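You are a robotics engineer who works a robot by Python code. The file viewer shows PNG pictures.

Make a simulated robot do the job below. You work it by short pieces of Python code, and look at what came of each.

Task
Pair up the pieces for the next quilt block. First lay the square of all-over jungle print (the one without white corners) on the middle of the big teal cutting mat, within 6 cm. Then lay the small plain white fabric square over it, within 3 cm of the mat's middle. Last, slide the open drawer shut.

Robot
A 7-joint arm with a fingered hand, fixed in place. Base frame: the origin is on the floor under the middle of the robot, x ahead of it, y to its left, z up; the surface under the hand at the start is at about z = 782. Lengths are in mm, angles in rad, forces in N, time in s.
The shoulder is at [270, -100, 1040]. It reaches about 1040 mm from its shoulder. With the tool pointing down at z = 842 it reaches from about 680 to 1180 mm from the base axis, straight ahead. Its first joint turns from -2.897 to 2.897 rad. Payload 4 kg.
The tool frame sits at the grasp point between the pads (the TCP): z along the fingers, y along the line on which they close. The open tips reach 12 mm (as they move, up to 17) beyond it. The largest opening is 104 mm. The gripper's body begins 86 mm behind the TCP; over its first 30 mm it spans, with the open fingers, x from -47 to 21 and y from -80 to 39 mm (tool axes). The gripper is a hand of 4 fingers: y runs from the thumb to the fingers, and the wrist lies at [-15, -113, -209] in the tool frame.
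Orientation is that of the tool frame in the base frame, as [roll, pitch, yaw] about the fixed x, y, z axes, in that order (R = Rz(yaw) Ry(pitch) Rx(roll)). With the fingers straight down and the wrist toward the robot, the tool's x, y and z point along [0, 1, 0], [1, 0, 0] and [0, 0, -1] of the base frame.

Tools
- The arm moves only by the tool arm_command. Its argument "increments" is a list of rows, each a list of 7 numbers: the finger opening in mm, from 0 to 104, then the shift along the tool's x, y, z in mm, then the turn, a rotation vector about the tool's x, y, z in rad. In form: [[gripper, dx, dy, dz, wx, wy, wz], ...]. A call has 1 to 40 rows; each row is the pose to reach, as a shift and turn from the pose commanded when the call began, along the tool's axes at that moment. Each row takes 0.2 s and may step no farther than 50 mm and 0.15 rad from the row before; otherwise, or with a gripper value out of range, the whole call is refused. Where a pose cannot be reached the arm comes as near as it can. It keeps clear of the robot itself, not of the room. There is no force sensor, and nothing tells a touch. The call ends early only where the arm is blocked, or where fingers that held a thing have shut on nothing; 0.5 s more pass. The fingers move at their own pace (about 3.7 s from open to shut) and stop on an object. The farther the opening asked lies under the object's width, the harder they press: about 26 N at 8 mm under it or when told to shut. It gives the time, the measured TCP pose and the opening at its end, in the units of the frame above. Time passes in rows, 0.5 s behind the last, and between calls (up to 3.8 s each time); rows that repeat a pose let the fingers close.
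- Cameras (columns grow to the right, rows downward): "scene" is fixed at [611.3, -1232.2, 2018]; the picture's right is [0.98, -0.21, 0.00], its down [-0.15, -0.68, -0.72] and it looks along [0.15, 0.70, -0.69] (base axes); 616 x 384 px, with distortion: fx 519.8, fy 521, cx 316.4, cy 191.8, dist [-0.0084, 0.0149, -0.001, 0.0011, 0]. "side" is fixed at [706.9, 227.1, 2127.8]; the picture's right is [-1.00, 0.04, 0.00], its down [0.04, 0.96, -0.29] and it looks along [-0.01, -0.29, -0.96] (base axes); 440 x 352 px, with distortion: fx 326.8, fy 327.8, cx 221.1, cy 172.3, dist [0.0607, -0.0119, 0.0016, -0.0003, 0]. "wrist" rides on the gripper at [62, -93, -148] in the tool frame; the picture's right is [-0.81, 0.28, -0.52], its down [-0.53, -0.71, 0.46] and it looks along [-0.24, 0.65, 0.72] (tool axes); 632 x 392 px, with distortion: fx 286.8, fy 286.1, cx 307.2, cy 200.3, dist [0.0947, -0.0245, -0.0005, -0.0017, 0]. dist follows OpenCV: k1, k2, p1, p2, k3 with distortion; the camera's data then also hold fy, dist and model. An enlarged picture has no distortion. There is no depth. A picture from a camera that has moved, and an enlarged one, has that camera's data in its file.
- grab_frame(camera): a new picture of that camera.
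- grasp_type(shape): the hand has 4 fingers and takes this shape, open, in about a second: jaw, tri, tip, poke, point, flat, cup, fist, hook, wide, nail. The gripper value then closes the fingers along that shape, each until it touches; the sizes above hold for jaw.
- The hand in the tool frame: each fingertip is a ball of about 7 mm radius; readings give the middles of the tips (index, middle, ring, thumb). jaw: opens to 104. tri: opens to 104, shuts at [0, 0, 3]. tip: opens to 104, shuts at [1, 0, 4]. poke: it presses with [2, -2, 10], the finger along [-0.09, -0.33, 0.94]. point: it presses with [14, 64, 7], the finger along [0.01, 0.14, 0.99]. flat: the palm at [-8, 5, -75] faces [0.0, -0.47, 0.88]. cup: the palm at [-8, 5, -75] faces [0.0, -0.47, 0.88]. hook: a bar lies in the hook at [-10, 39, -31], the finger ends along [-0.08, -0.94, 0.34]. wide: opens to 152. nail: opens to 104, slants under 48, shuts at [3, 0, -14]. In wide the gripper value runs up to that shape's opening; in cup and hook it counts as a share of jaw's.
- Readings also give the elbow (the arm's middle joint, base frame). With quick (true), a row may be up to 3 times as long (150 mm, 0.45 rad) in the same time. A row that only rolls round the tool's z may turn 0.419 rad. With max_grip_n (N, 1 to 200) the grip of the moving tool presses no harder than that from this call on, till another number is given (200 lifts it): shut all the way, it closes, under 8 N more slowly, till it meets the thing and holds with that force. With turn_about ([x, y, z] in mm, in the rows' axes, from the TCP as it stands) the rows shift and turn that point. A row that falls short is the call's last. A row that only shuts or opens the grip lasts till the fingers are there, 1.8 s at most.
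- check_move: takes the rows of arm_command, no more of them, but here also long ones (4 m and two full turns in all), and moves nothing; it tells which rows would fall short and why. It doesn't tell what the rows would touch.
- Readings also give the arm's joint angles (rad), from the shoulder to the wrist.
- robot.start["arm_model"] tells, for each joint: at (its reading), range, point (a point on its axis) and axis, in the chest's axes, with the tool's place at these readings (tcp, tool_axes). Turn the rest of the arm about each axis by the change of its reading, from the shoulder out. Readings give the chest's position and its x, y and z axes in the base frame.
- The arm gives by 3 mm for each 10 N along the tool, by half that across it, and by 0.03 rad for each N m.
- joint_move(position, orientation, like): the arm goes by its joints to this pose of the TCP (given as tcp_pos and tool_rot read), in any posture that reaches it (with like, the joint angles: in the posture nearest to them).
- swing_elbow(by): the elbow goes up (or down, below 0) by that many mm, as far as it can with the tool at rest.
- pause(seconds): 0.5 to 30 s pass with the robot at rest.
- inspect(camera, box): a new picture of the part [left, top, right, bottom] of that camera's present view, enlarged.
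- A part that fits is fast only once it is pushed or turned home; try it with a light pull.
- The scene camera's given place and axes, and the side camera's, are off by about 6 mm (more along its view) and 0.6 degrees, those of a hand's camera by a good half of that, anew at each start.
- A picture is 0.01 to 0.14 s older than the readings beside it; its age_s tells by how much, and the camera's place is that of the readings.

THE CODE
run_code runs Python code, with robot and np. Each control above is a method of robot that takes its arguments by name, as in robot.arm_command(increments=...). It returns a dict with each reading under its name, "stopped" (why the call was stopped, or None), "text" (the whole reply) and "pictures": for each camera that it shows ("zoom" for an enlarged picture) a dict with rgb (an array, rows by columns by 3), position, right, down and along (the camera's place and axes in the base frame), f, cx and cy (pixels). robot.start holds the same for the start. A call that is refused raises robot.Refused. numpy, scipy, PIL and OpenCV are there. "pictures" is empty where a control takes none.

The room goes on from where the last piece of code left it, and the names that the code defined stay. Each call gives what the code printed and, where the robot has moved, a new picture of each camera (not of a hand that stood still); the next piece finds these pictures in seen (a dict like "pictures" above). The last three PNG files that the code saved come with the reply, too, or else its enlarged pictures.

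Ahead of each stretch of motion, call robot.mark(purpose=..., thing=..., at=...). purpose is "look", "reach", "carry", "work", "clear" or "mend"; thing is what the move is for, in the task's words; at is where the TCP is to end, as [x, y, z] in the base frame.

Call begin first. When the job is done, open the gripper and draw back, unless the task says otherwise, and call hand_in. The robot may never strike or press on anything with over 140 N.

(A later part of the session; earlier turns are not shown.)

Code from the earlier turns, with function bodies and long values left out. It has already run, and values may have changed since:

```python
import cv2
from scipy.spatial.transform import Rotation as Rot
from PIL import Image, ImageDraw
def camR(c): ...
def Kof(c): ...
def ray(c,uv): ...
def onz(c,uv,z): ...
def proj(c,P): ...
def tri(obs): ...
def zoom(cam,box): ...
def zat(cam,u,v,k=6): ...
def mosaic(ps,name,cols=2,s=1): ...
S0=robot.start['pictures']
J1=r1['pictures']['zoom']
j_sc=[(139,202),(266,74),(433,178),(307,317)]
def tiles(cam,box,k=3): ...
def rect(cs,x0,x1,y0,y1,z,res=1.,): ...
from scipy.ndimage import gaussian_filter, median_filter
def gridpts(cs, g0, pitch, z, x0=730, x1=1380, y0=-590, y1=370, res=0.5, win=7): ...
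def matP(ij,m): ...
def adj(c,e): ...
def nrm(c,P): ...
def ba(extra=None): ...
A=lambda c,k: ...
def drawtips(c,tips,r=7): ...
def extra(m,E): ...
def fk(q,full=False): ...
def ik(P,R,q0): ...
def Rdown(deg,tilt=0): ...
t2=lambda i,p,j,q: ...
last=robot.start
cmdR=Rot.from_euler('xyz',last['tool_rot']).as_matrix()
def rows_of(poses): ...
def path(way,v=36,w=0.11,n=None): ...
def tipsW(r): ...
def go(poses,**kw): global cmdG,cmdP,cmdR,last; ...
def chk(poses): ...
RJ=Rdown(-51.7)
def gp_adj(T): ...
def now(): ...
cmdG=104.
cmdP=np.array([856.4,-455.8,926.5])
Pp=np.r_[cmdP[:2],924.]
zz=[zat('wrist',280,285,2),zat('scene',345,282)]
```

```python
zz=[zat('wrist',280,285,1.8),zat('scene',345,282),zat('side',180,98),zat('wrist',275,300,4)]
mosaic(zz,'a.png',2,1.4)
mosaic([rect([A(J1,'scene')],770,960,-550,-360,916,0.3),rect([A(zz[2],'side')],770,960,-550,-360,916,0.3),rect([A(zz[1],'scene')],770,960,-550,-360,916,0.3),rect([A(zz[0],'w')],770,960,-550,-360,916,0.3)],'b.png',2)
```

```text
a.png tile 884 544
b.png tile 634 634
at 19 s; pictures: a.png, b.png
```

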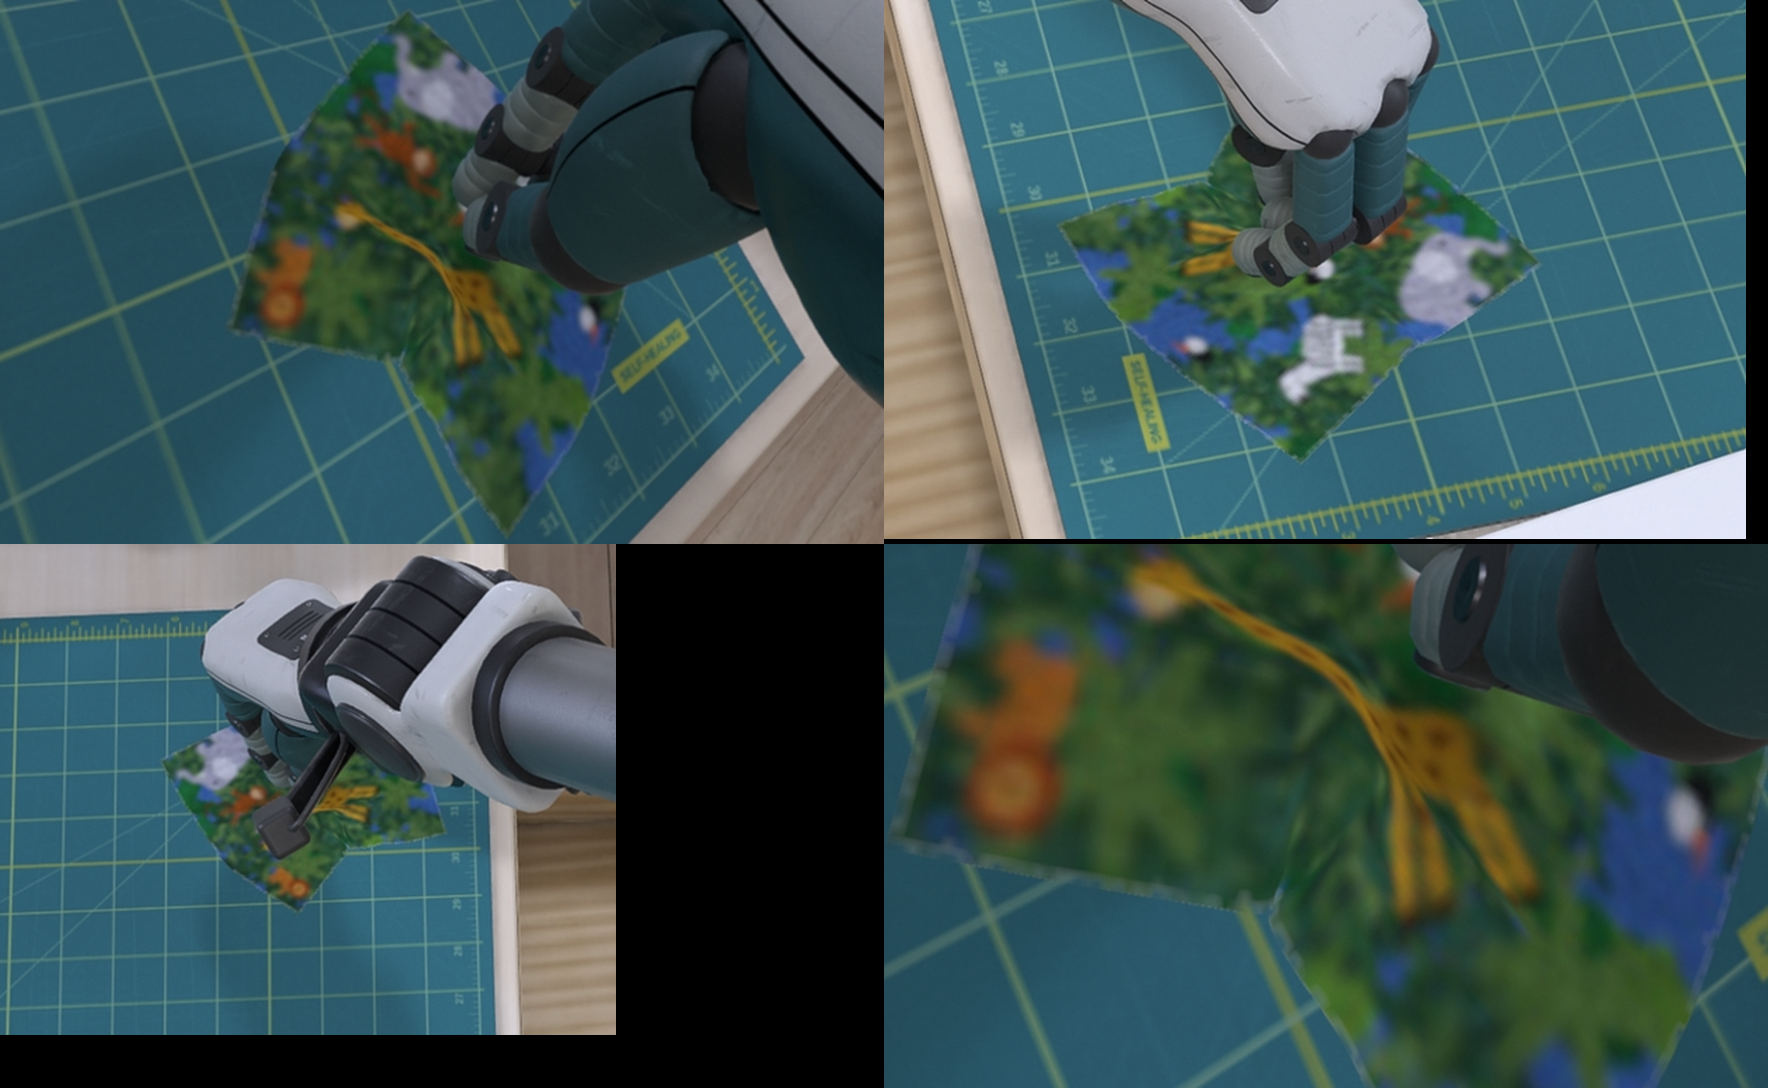

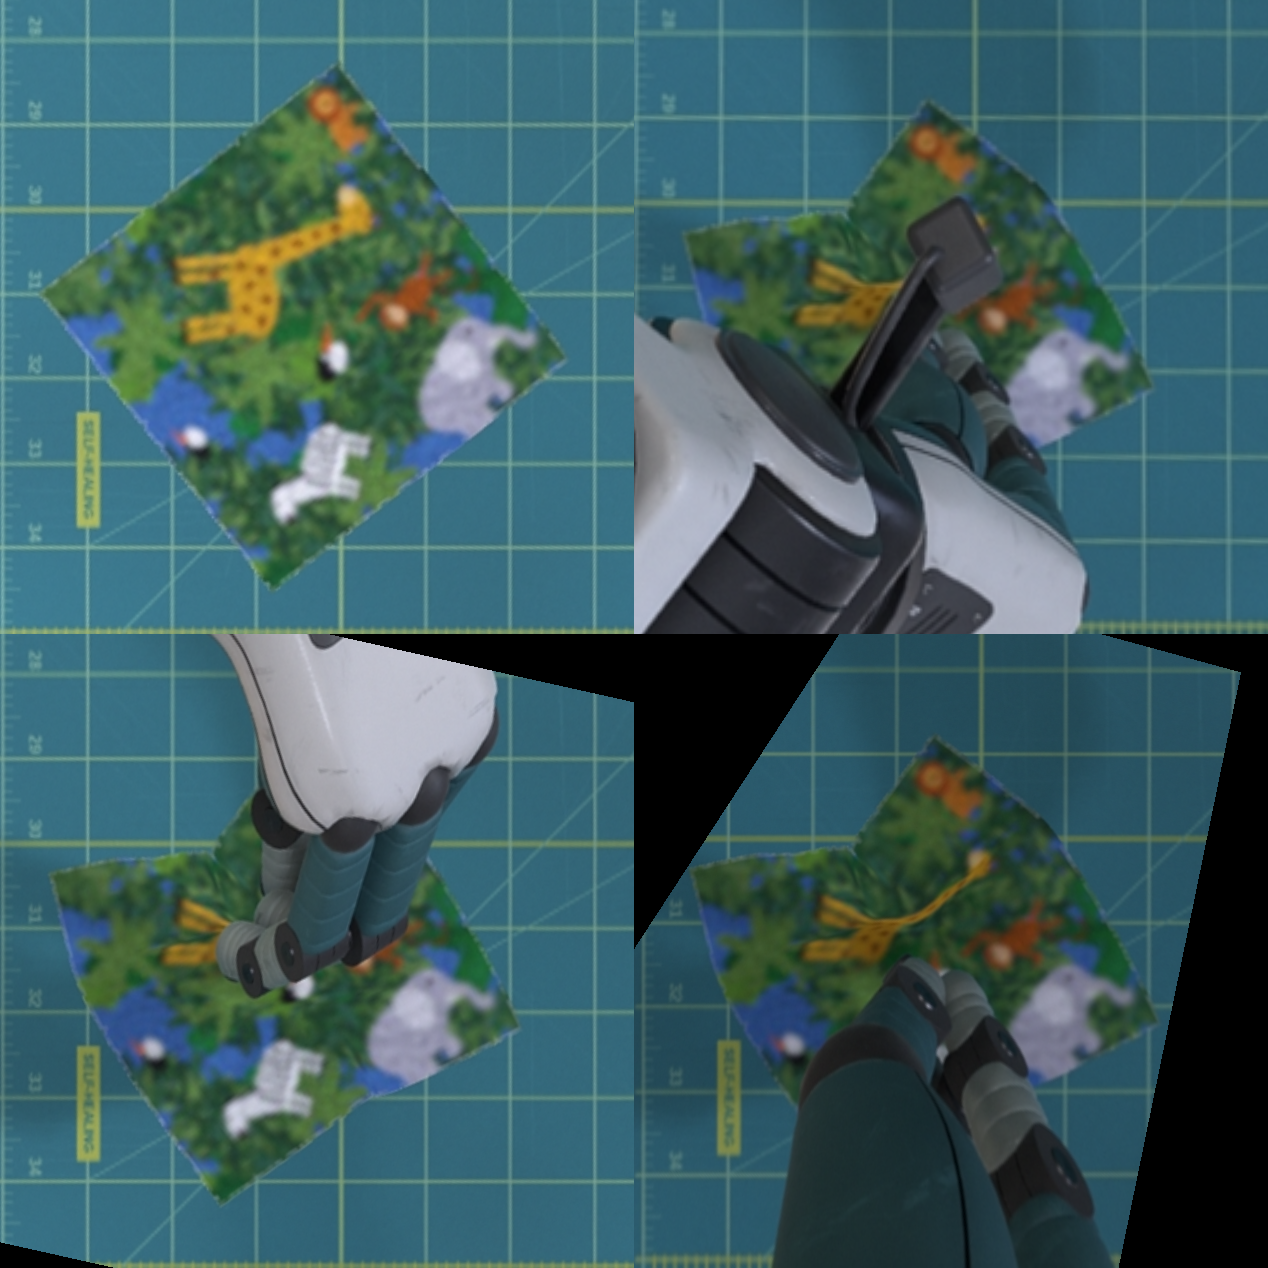

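```python
from scipy.interpolate import RectBivariateSpline, CubicSpline, RBFInterpolator
from scipy.ndimage import map_coordinates
X0,Y1,RS=770,-360,0.3
I0=rect([A(J1,'scene')],770,960,-550,-360,915,RS)
cur=[rect([A(zz[2],'side')],770,960,-550,-360,915,RS),rect([A(zz[1],'scene')],770,960,-550,-360,915,RS),rect([A(zz[0],'w')],770,960,-550,-360,915,RS)]
JC0=np.array([onz(A(J1,'scene'),a,915) for a in j_sc])[:,:2]
px=lambda P: np.stack([(P[...,0]-X0)/RS,(Y1-P[...,1])/RS],-1)
N=381
H=cv2.getPerspectiveTransform(np.float32([[0,0],[N-1,0],[N-1,N-1],[0,N-1]]),px(JC0).astype(np.float32))
TEX=cv2.warpPerspective(I0,H,(N,N),flags=cv2.INTER_LINEAR|cv2.WARP_INVERSE_MAP)
src=np.array([(42,295),(339,64),(568,360),(271,591),(190,180),(420,475),(324,103),(348,196),(394,316),(334,357),(193,438),(285,505),(465,360),(175,268),(188,330),(255,290),(335,455),(453,212),(156,443),(295,240)],float)
dst=np.array([(50,874-634),(930-634,102),(519,1027-634),(221,1205-634),(215,852-634),(358,1102-634),(926-634,143),(978-634,226),(993-634,320),(298,990-634),(150,1050-634),(236,1122-634),(412,1015-634),(178,908-634),(165,955-634),(235,940-634),(282,1072-634),(412,188),(105,1055-634),(288,282)],float)
srcT=cv2.perspectiveTransform(src[None],np.linalg.inv(H))[0]
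f0=RBFInterpolator(srcT,dst)
U,V=np.meshgrid(np.arange(N),np.arange(N));W0=f0(np.stack([U.ravel(),V.ravel()],1)).reshape(N,N,2).astype(np.float32)
def nz(im):
    im=im.astype(np.float32);g=np.log(im[...,0]*.5+im[...,1]*.5+10);g=gaussian_filter(g,1.5)-gaussian_filter(g,12);return np.clip(128+g*300,0,255).astype(np.uint8)
outs=[TEX];ov=[];Ws=[]
for im in cur[1:]:
    W=W0.copy()
    for it in range(3):
        w=cv2.remap(im,W[...,0],W[...,1],cv2.INTER_LINEAR)
        dis=cv2.DISOpticalFlow_create(cv2.DISOPTICAL_FLOW_PRESET_MEDIUM);dis.setPatchSize(16)
        fl=dis.calc(nz(TEX),nz(w),None);fl=cv2.GaussianBlur(fl,(0,0),7)
        W=cv2.remap(W,(U+fl[...,0]).astype(np.float32),(V+fl[...,1]).astype(np.float32),cv2.INTER_LINEAR,borderMode=cv2.BORDER_REPLICATE)
    outs.append(cv2.remap(im,W[...,0],W[...,1],cv2.INTER_LINEAR));Ws.append(W)
    o=im.copy()
    for k in np.linspace(0,N-1,17).astype(int):
        col=(255,0,0) if k%95==0 else (255,255,255)
        cv2.polylines(o,[W[k].astype(np.int32)],False,col,1);cv2.polylines(o,[np.ascontiguousarray(W[:,k]).astype(np.int32)],False,col,1)
    ov.append(o)
mosaic(outs,'a.png',3);mosaic(ov,'b.png',2)
```

```text
a.png tile 381 381
b.png tile 634 634
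at 19 s; pictures: a.png, b.png
```

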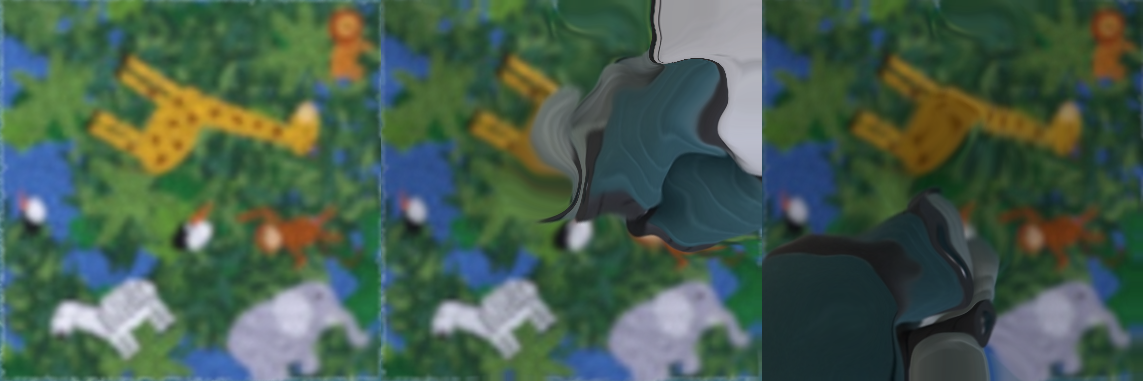

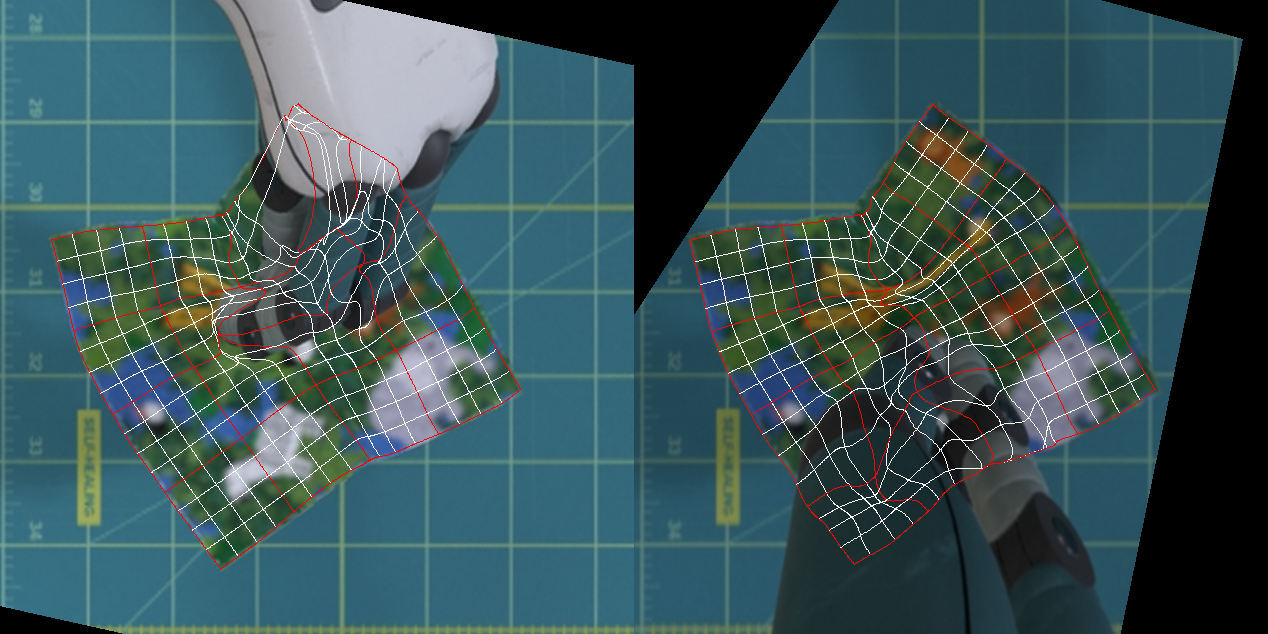

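```python
def enh(c,g=1.8): return np.clip((c['rgb'] if isinstance(c,dict) else c).astype(float)*g,0,255).astype(np.uint8)
q=[zat('wrist',268,305,6),zat('wrist',228,228,6),zat('wrist',280,278,6)]
s=zat('scene',345,282)
sc_=cv2.resize(s['rgb'][90:220,150:361],None,fx=3,fy=3,interpolation=cv2.INTER_CUBIC)
sc2=cv2.resize(s['rgb'][190:320,280:491],None,fx=3,fy=3,interpolation=cv2.INTER_CUBIC)
s2=zat('side',180,98)
sd_=cv2.resize(s2['rgb'][160:290,130:341],None,fx=3,fy=3,interpolation=cv2.INTER_CUBIC)
mosaic([enh(c) for c in q]+[enh(sc_,1.5),enh(sc2,1.3),enh(sd_,1.6)],'a.png',2,1.3)
```

```text
a.png tile 822 507
at 19 s; pictures: a.png
```

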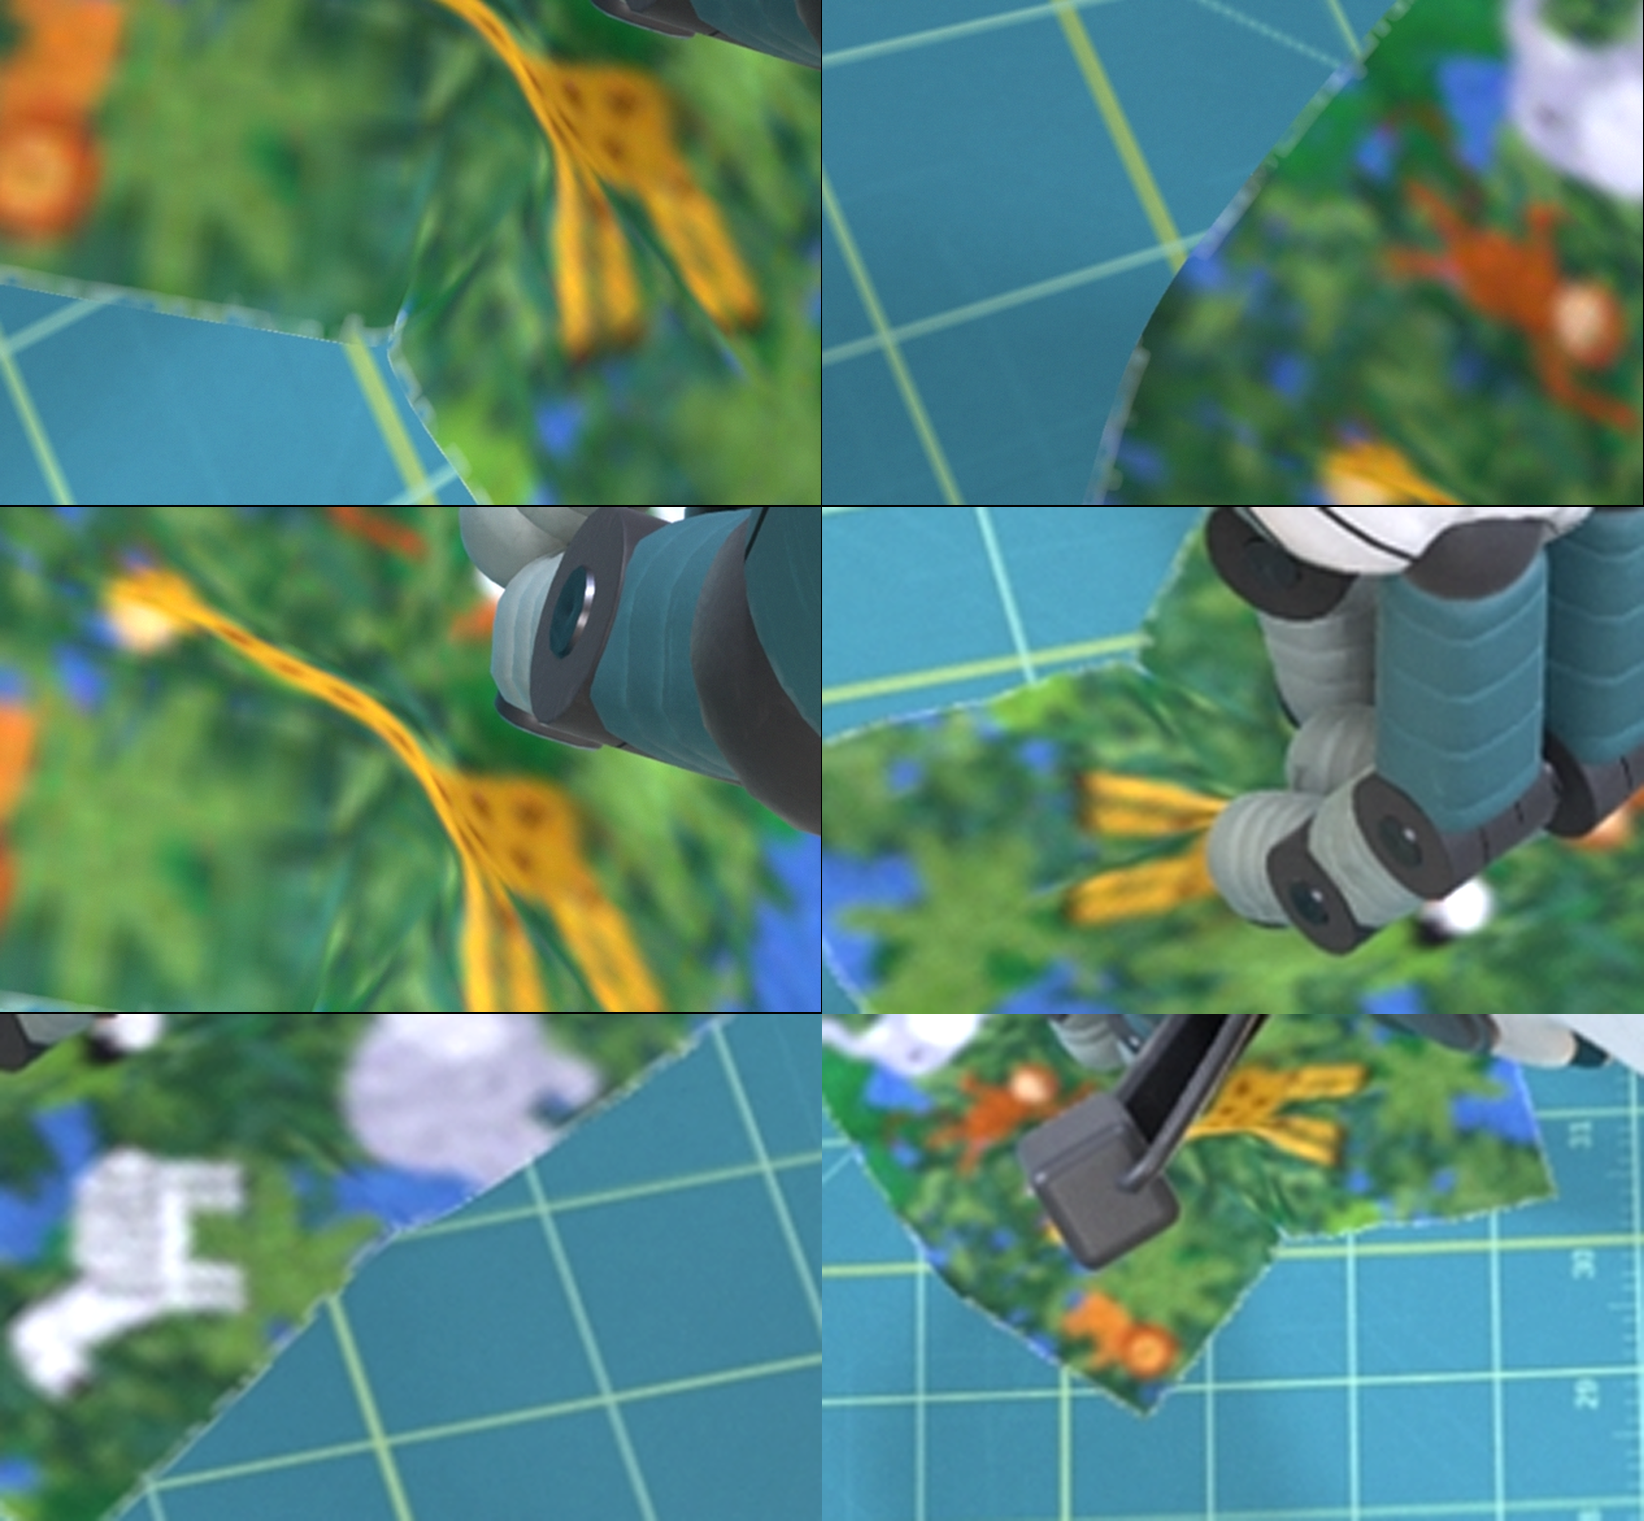

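```python
import glob
fs=sorted(glob.glob('*.png'));print(fs[-45:])
im=Image.open([f for f in fs if 'zoom' in f][-1]);print(im.info)
```

```text
['a.png', 'b.png']
Traceback (most recent call last):
  File "code22", line 4, in <module>
    im=Image.open([f for f in fs if 'zoom' in f][-1]);print(im.info)
                  ~~~~~~~~~~~~~~~~~~~~~~~~~~~~~~^^^^
IndexError: list index out of range
at 19 s; pictures: none, as the robot has not moved
```

```python
LOG=[]
def snap(tag,c=None,k=1.8):
    c=np.array(cmdP if c is None else c,float)
    us=proj(A(S0['scene'],'scene'),c)[0];ud=proj(A(S0['side'],'side'),c)[0]
    d={'tag':tag,'w':zat('wrist',290,280,k),'scene':zat('scene',*us),'side':zat('side',*ud),'last':last,'now':now()}
    LOG.append(d);return d
snap('lifted shut',[856,-456,915])
robot.mark(purpose='mend',thing='square of all-over jungle print',at=[856,-456,945])
go([(cmdP,RJ,84)])
d=snap('open',[856,-456,915])
mosaic([enh(d['w'],1.5),enh(d['scene'],1.3)],'a.png',2,1.4)
mosaic([enh(rect([A(d['scene'],'scene')],770,960,-550,-360,915,0.25),1.3),enh(rect([A(d['w'],'w')],770,960,-550,-360,915,0.25),1.6)],'b.png',2)
```

```text
time_s: 20.4
tcp_pos: [855.6, -454.6, 943.9]
tool_rot: [3.139, -0.003, 0.674]
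finger_gap: 83.5
shape: jaw
fingertips: [[6.2, 49.2, 4.4], [-11.4, 47.9, 3.0], [-27.9, 48.7, -0.3], [-0.3, -49.5, 3.4]]
joint angles: [0.113, 0.63, -0.541, 1.726, 0.223, 0.253, 0.232]
elbow: [544.7, -153.7, 1362.5]
joints allow a turn about the tool's z of: [2.269, -2.793]
chest position: [271.1, -1.9, 1038.7]
chest axes: [[1.0, 0.0, -0.0019], [0.0, 1.0, 0.0013], [0.0019, -0.0013, 1.0]]
stopped None | err [-0.8  1.2 -1.1] | tips
 [[ 891.168 -489.173  939.646]
 [ 876.6   -499.141  940.99 ]
 [ 864.194 -510.064  944.243]
 [ 824.486 -416.112  940.371]]
a.png tile 884 544
b.png tile 760 760
at 20 s; pictures: scene, wrist, side, a.png, b.png
```

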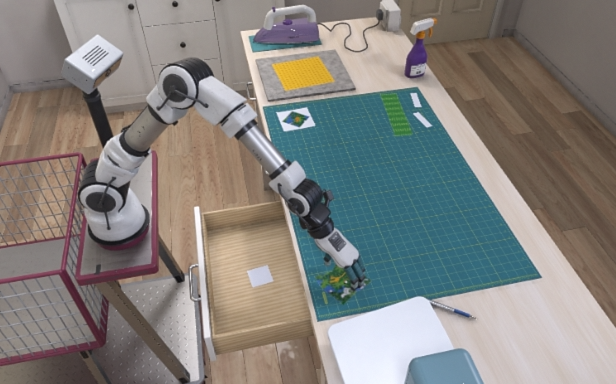

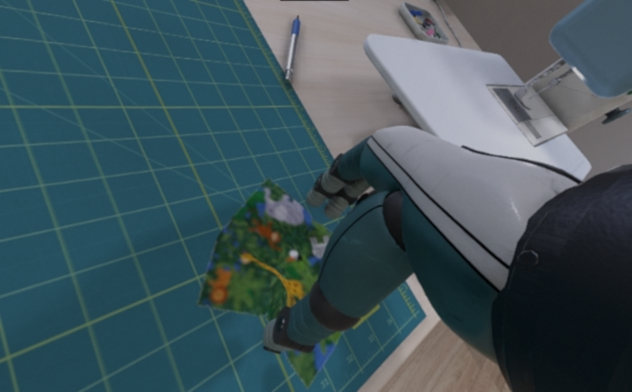

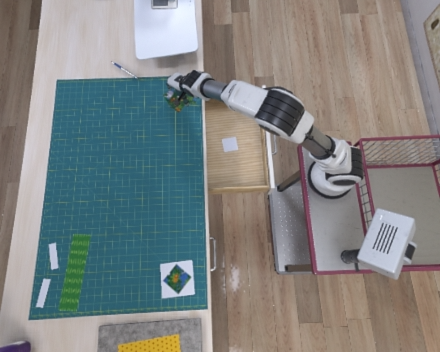

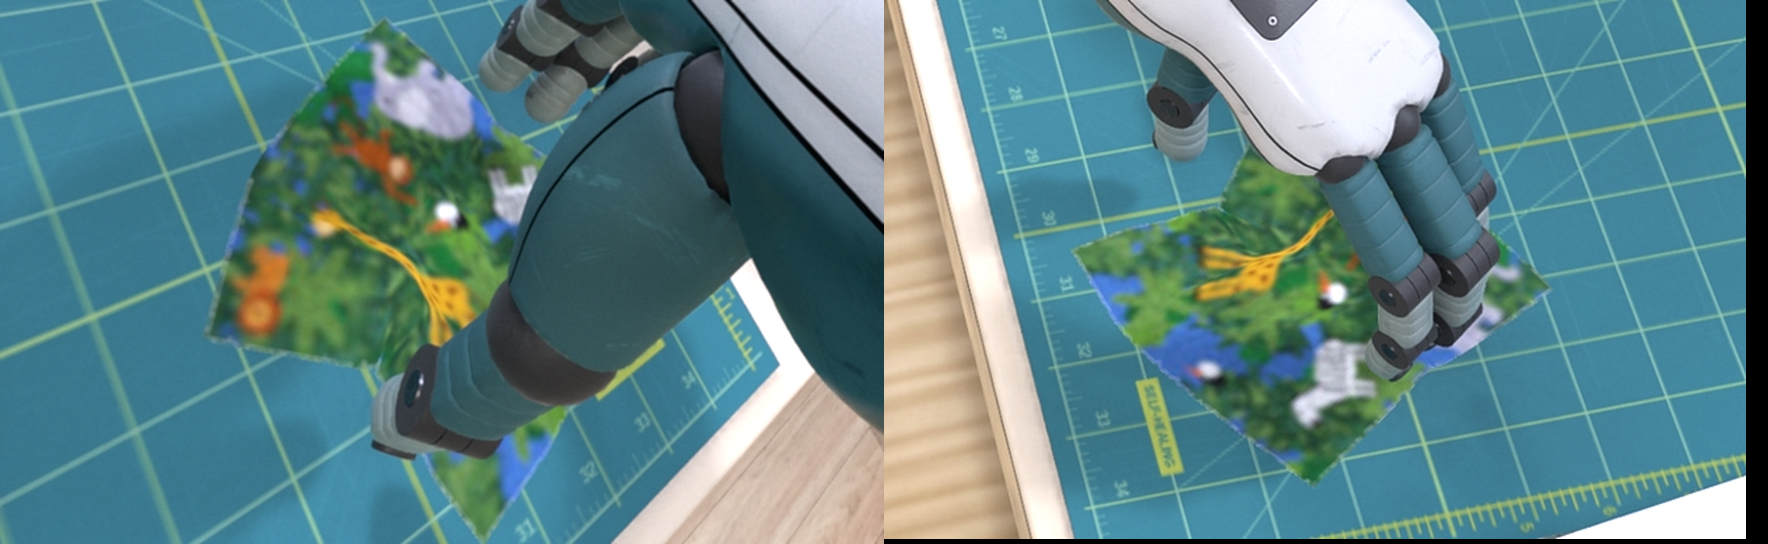

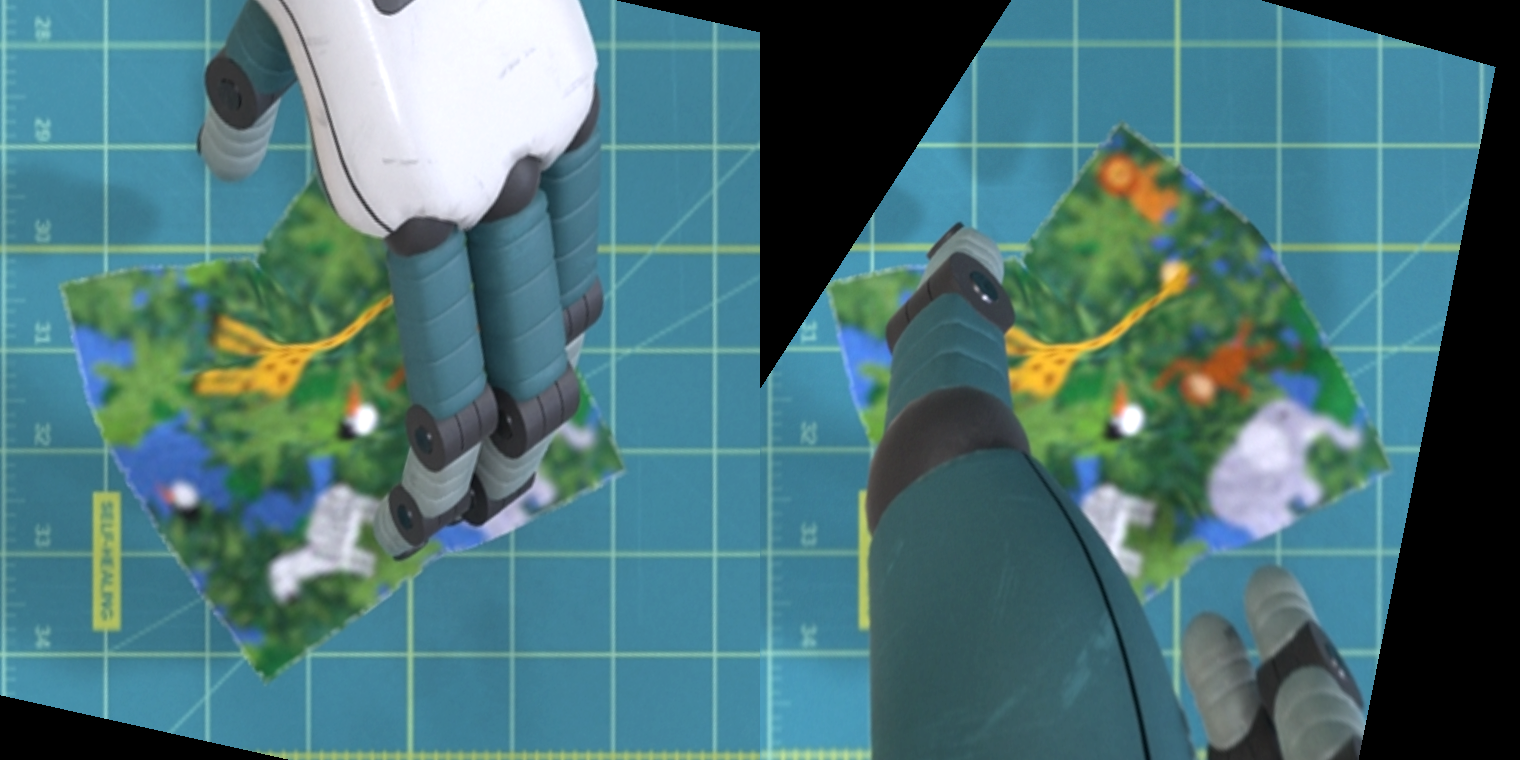

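```python
views=[]
def R_(c,k): return rect([A(c,k)],770,960,-550,-360,915,RS)
Va=R_(LOG[0]['scene'],'scene');Vb=R_(LOG[1]['scene'],'scene');Vc=R_(LOG[0]['w'],'w');Vd=R_(LOG[1]['w'],'w')
def pm(*polys):
    m=np.ones(Va.shape[:2],np.uint8)
    for p in polys: cv2.fillPoly(m,[np.array(p,np.int32)],0)
    return m
Ma=pm([(150,0),(245,170),(255,275),(212,300),(215,345),(255,370),(310,340),(395,325),(440,200),(500,100),(480,0)])
Mb=pm([(150,0),(255,140),(318,205),(335,400),(305,420),(325,470),(410,445),(490,350),(510,200),(500,0)])
Mc_=pm([(280,315),(345,325),(400,420),(520,634),(140,634),(160,440),(200,380)])
Md=pm([(165,180),(215,215),(230,370),(330,500),(380,634),(80,634),(85,380),(100,260)],[(345,500),(430,460),(520,600),(380,634)])
# align wrist to scene
def alignto(ref,mr,im,mi):
    Wm=np.eye(2,3,dtype=np.float32);Wm[:,2]=[6,-3]
    _,Wm=cv2.findTransformECC(nz(ref).astype(np.float32)*mr+128*(1-mr),nz(im).astype(np.float32),Wm,cv2.MOTION_EUCLIDEAN,(3,100,1e-5),mi,5)
    print(Wm);f=lambda a: cv2.warpAffine(a,Wm,(634,634),flags=cv2.INTER_LINEAR|cv2.WARP_INVERSE_MAP);return f(im),f(mi)
Vc2,Mc2=alignto(Vb,Mb,Vc,Mc_);Vd2,Md2=alignto(Vb,Mb,Vd,Md)
num=0;den=1e-6
for v,m in [(Va,Ma),(Vb,Mb),(Vc2,Mc2),(Vd2,Md2)]:
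    m=m*(v.sum(2)>20);o=(m*Mb)>0;g=Vb[o].mean(0)/v[o].mean(0);num=num+v*g*m[...,None];den=den+m[...,None]
CM=np.clip(num/den,0,255).astype(np.uint8)
W=W0.copy()
for it in range(5):
    w=cv2.remap(CM,W[...,0],W[...,1],cv2.INTER_LINEAR)
    fl=cv2.GaussianBlur(dis.calc(nz(TEX),nz(w),None),(0,0),8)
    W=cv2.remap(W,(U+fl[...,0]).astype(np.float32),(V+fl[...,1]).astype(np.float32),cv2.INTER_LINEAR,borderMode=cv2.BORDER_REPLICATE)
def basis(n,t,kind):
    s=t*(n-1);i=np.clip(s.astype(int),0,n-2);f=s-i
    if kind=='cr': w=np.stack([-.5*f+f*f-.5*f**3,1-2.5*f*f+1.5*f**3,.5*f+2*f*f-1.5*f**3,-.5*f*f+.5*f**3],1)
    elif kind=='bs': w=np.stack([(1-f)**3,3*f**3-6*f*f+4,-3*f**3+3*f*f+3*f+1,f**3],1)/6
    else: w=np.stack([0*f,1-f,f,0*f],1)
    B=np.zeros((len(t),n+2))
    for k in range(4): B[np.arange(len(t)),i+k]+=w[:,k]
    B[:,1]+=2*B[:,0];B[:,2]-=B[:,0];B[:,-2]+=2*B[:,-1];B[:,-3]-=B[:,-1];return B[:,1:-1]
idx=np.arange(8,N-8,4)
for kind in('cr','bs','lin'):
    o=[]
    for n in range(3,12):
        B=basis(n,idx/(N-1),kind);Bi=np.linalg.pinv(B);D=W[np.ix_(idx,idx)]
        C=np.einsum('ai,ijk,bj->abk',Bi,D,Bi);o.append(round(float(np.sqrt(((np.einsum('ia,abk,jb->ijk',B,C,B)-D)**2).mean())*RS),2))
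    print(kind,o)
o=cv2.resize(enh(CM,1.3),None,fx=2,fy=2,interpolation=cv2.INTER_CUBIC);o2=o.copy()
for k in np.linspace(0,N-1,21).astype(int):
    col=(255,0,0) if k%76==0 else (255,255,255)
    cv2.polylines(o,[(2*W[k]).astype(np.int32)],False,col,1);cv2.polylines(o,[np.ascontiguousarray(2*W[:,k]).astype(np.int32)],False,col,1)
mosaic([o2[150:1200,60:1080],o[150:1200,60:1080]],'a.png',2,0.9)
```

```text
Traceback (most recent call last):
  File "code24", line 18, in <module>
    Vc2,Mc2=alignto(Vb,Mb,Vc,Mc_);Vd2,Md2=alignto(Vb,Mb,Vd,Md)
            ~~~~~~~^^^^^^^^^^^^^^
  File "code24", line 16, in alignto
    _,Wm=cv2.findTransformECC(nz(ref).astype(np.float32)*mr+128*(1-mr),nz(im).astype(np.float32),Wm,cv2.MOTION_EUCLIDEAN,(3,100,1e-5),mi,5)
         ~~~~~~~~~~~~~~~~~~~~^^^^^^^^^^^^^^^^^^^^^^^^^^^^^^^^^^^^^^^^^^^^^^^^^^^^^^^^^^^^^^^^^^^^^^^^^^^^^^^^^^^^^^^^^^^^^^^^^^^^^^^^^^^^^^
cv2.error: OpenCV(4.12.0) /io/opencv/modules/video/src/ecc.cpp:589: error: (-7:Iterations do not converge) The algorithm stopped before its convergence. The correlation is going to be minimized. Images may be uncorrelated or non-overlapped in function 'findTransformECC'
at 20 s; pictures: none, as the robot has not moved
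```

```python
def alignto(ref,mr,im,mi):
    a=nz(ref).astype(float)-128;b=nz(im).astype(float)-128;best=None
    for dx in range(-2,12):
        for dy in range(-8,4):
            m=mr*np.roll(mi,(-dy,-dx),(0,1));s=(a*np.roll(b,(-dy,-dx),(0,1))*m)[150:520,60:500].sum()
            if best is None or s>best[0]: best=(s,dx,dy)
    print(best);f=lambda x: np.roll(x,(-best[2],-best[1]),(0,1));return f(im),f(mi)
Vc2,Mc2=alignto(Vb,Mb,Vc,Mc_);Vd2,Md2=alignto(Vb,Mb,Vd,Md)
num=0;den=1e-6
for v,m in [(Va,Ma),(Vb,Mb),(Vc2,Mc2),(Vd2,Md2)]:
    m=m*(v.sum(2)>20);o=(m*Mb*(Vb.sum(2)>20))>0;g=Vb[o].mean(0)/v[o].mean(0);num=num+v*g*m[...,None];den=den+m[...,None]
CM=np.clip(num/den,0,255).astype(np.uint8)
W=W0.copy()
for it in range(5):
    w=cv2.remap(CM,W[...,0],W[...,1],cv2.INTER_LINEAR)
    fl=cv2.GaussianBlur(dis.calc(nz(TEX),nz(w),None),(0,0),8)
    W=cv2.remap(W,(U+fl[...,0]).astype(np.float32),(V+fl[...,1]).astype(np.float32),cv2.INTER_LINEAR,borderMode=cv2.BORDER_REPLICATE)
def basis(n,t,kind):
    s=t*(n-1);i=np.clip(s.astype(int),0,n-2);f=s-i
    if kind=='cr': w=np.stack([-.5*f+f*f-.5*f**3,1-2.5*f*f+1.5*f**3,.5*f+2*f*f-1.5*f**3,-.5*f*f+.5*f**3],1)
    elif kind=='bs': w=np.stack([(1-f)**3,3*f**3-6*f*f+4,-3*f**3+3*f*f+3*f+1,f**3],1)/6
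    else: w=np.stack([0*f,1-f,f,0*f],1)
    B=np.zeros((len(t),n+2))
    for k in range(4): B[np.arange(len(t)),i+k]+=w[:,k]
    B[:,1]+=2*B[:,0];B[:,2]-=B[:,0];B[:,-2]+=2*B[:,-1];B[:,-3]-=B[:,-1];return B[:,1:-1]
idx=np.arange(8,N-8,4)
for kind in('cr','bs','lin'):
    o=[]
    for n in range(3,12):
        B=basis(n,idx/(N-1),kind);Bi=np.linalg.pinv(B);D=W[np.ix_(idx,idx)]
        C=np.einsum('ai,ijk,bj->abk',Bi,D,Bi);o.append(round(float(np.sqrt(((np.einsum('ia,abk,jb->ijk',B,C,B)-D)**2).mean())*RS),2))
    print(kind,o)
o=cv2.resize(enh(CM,1.3),None,fx=2,fy=2,interpolation=cv2.INTER_CUBIC);o2=o.copy()
for k in np.linspace(0,N-1,21).astype(int):
    col=(255,0,0) if k%76==0 else (255,255,255)
    cv2.polylines(o,[(2*W[k]).astype(np.int32)],False,col,1);cv2.polylines(o,[np.ascontiguousarray(2*W[:,k]).astype(np.int32)],False,col,1)
mosaic([o2[150:1200,60:1080],o[150:1200,60:1080]],'a.png',2,0.9)
```

```text
(np.float64(111440085.0), 5, 0)
(np.float64(84696312.0), 5, 0)
cr [1.36, 1.07, 0.67, 0.54, 0.45, 0.37, 0.26, 0.25, 0.2]
bs [1.4, 1.03, 0.67, 0.51, 0.42, 0.34, 0.25, 0.23, 0.18]
lin [1.33, 1.15, 0.7, 0.59, 0.49, 0.41, 0.28, 0.27, 0.22]
a.png tile 918 945
at 20 s; pictures: a.png
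```

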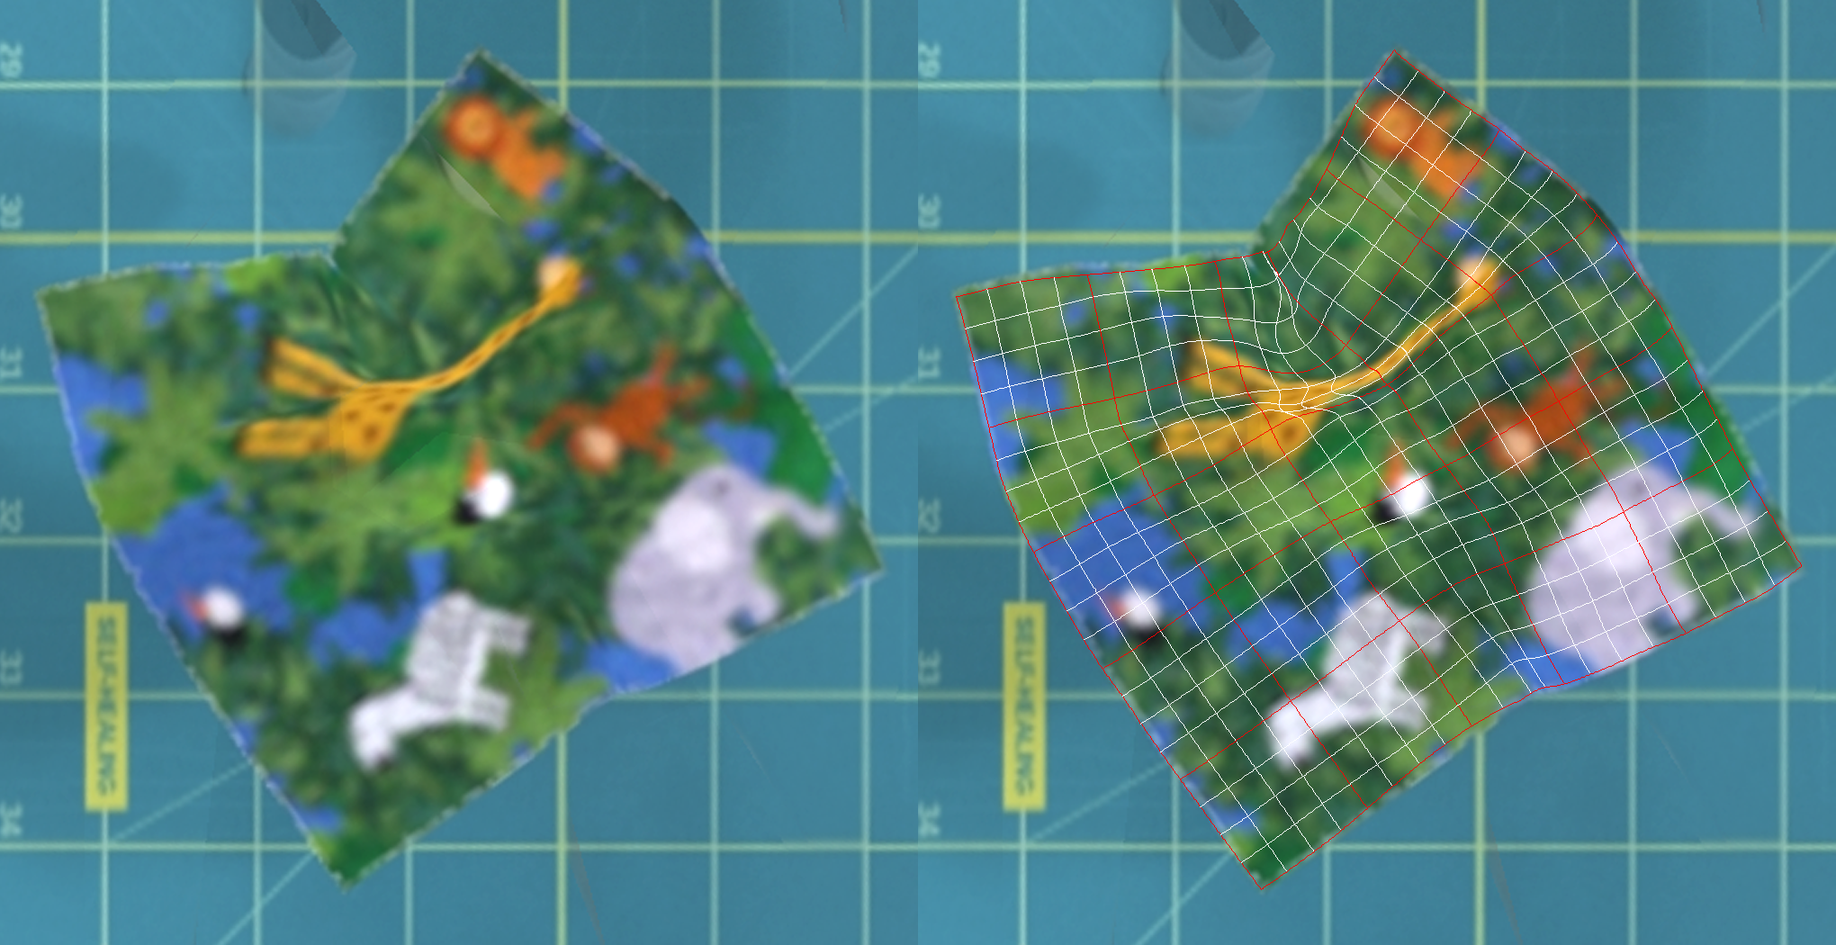

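```python
import scipy.sparse as sps, scipy.sparse.linalg as spl, time
def prep(im,s): return np.stack([gaussian_filter(im[...,k].astype(np.float32),s) for k in range(3)],-1)
idx=np.arange(5,N-5,2)
def photofit(n,kind,IM,Winit,its=(2.5,2.5,1.5,1.5,1.5,1,1,1,.6,.6,.6,.6)):
    B=basis(n,idx/(N-1),kind);Bi=np.linalg.pinv(B)
    C=np.einsum('ai,ijk,bj->abk',Bi,Winit[np.ix_(idx,idx)],Bi,optimize=True).reshape(-1,2)
    BB=sps.kron(sps.csr_matrix(B),sps.csr_matrix(B)).tocsr()
    for s in its:
        I=prep(IM,s);T=prep(TEX,s)[np.ix_(idx,idx)].reshape(-1,3);gy,gx=np.gradient(I,axis=(0,1))
        for _ in range(2):
            P=(BB@C).astype(np.float32).reshape(len(idx),len(idx),2)
            sm=lambda a: cv2.remap(a,P[...,0],P[...,1],cv2.INTER_LINEAR).reshape(-1,3)
            v=sm(I);g=gaussian_filter(T.sum(1).reshape(len(idx),-1),10)/gaussian_filter(v.sum(1).reshape(len(idx),-1),10);g=g.reshape(-1,1)
            r=v*g-T;ax,ay=sm(gx)*g,sm(gy)*g;w=1/np.sqrt(1+(r/8)**2)
            J=sps.vstack([sps.hstack([sps.diags(ax[:,k]*w[:,k])@BB,sps.diags(ay[:,k]*w[:,k])@BB]) for k in range(3)]).tocsr()
            dx=np.linalg.solve((J.T@J).toarray()+5*np.eye(2*n*n),-J.T@(r*w).T.ravel())
            C=C+dx.reshape(2,-1).T
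    return C.reshape(n,n,2),np.abs(r).mean()
t=time.time();FIT={}
for kind in('cr','bs'):
    for n in range(5,14):
        FIT[kind,n]=photofit(n,kind,CM,W)
    print(kind,[(n,round(float(FIT[kind,n][1]),2)) for n in range(5,14)],time.time()-t)
C=FIT['cr',9][0]
print(np.linalg.norm(np.diff(C,axis=0),axis=2).round(0)*RS);print(np.linalg.norm(np.diff(C,axis=1),axis=2).round(0)*RS)
```

```text
cr [(5, 6.17), (6, 4.92), (7, 4.99), (8, 4.02), (9, 3.6), (10, 3.28), (11, 3.16), (12, 3.13), (13, 2.76)] 42.19630765914917
bs [(5, 6.34), (6, 4.89), (7, 4.74), (8, 3.85), (9, 3.44), (10, 3.23), (11, 3.01), (12, 2.99), (13, 2.71)] 88.00389742851257
[[13.5 14.4 13.5 10.2 14.4 13.5 13.5 14.1 14.4]
 [14.1 13.5 11.7 11.7 10.2 12.9 14.7 14.4 13.8]
 [13.8 12.  10.5  6.3  2.4  4.8  6.3  9.9 14.1]
 [14.4 12.3 11.7 12.9  8.4  6.6  9.9 12.6 14.1]
 [14.1 13.5 12.   9.6 13.5 14.4 14.4 14.1 14.1]
 [13.8 13.8 13.8 13.2  9.9 11.1 12.3 13.5 14.1]
 [14.4 14.1 14.1 14.1 14.7 13.8 14.1 14.1 14.4]
 [14.4 14.1 14.1 14.1 13.2 13.8 14.4 14.1 14.4]]
[[14.1 13.8 14.1  9.   0.9 13.5 14.1 14.1]
 [13.8 13.5 13.2 11.1  8.7 13.2 14.1 14.7]
 [13.8 13.8 13.5 14.7 10.8 14.4 13.5 14.4]
 [14.1 13.8 14.1 12.6 12.9 15.3 13.5 14.1]
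 [14.1 13.8 13.5 14.7 12.3 13.8 14.4 14.1]
 [14.1 14.1 13.8 14.4 12.6 13.2 14.4 13.8]
 [14.1 14.1 13.8 13.5 13.5 12.9 14.1 14.1]
 [14.1 14.1 13.8 13.2 10.5 14.1 14.1 14.1]
 [13.8 14.1 14.1 13.5  7.8 14.1 14.1 14.1]]
at 20 s; pictures: none, as the robot has not moved
```

```python
def show(ds,name='a.png',s=1.0):
    t=[]
    for d in ds: t+=[enh(d['w'],1.5),enh(d['scene'],1.25)]
    mosaic(t,name,2,s)
def brief():
    print('t',last['time_s'],'tcp',last['tcp_pos'],'gap',last['finger_gap'],last['fingertips'],last['stopped'])
def goq(poses,**kw):
    global cmdP,cmdR,cmdG,last
    last=robot.arm_command(increments=rows_of(poses),**kw)
    cmdP,cmdR,cmdG=np.array(poses[-1][0],float),poses[-1][1],poses[-1][2]
    brief()
    if last['stopped'] and 'measured' in last['stopped']:
        cmdP=np.array(last['tcp_pos']);cmdR=Rot.from_euler('xyz',last['tool_rot']).as_matrix()
    return not last['stopped']
RE=Rdown(-63);PE=np.array([899.5,-480.,924.5])
robot.mark(purpose='mend',thing='square of all-over jungle print',at=[899.5,-480,926])
P0=cmdP.copy()
goq(path([(PE+[-3,2,13],RE,30),(PE,RE,30)],n=10))
a=snap('edge down',PE,3);print(a['now'])
ok=goq([(PE,RE,g) for g in (27,24,21,18,15,12)])
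b=snap('edge 12',PE,3);print(b['now'])
show([a,b],s=1.3)
```

```text
t 22.9 tcp [899.7, -480.0, 928.2] gap 28.3 [[6.4, 21.0, 4.7], [-11.6, 21.7, 4.0], [-28.2, 22.8, 0.0], [-0.2, -20.1, 2.6]] None
(array([ 899.174, -481.171,  927.158]), array([ 3.139, -0.007,  0.476]))
t 25.0 tcp [900.2, -478.7, 926.8] gap 10.0 [[5.7, 11.2, 2.4], [-10.9, 11.3, 3.3], [-28.7, 12.0, 0.1], [-0.1, -9.0, 1.5]] None
(array([ 899.195, -479.399,  927.121]), array([ 3.14 , -0.009,  0.475]))
a.png tile 821 505
at 25 s; pictures: scene, wrist, side, a.png
```

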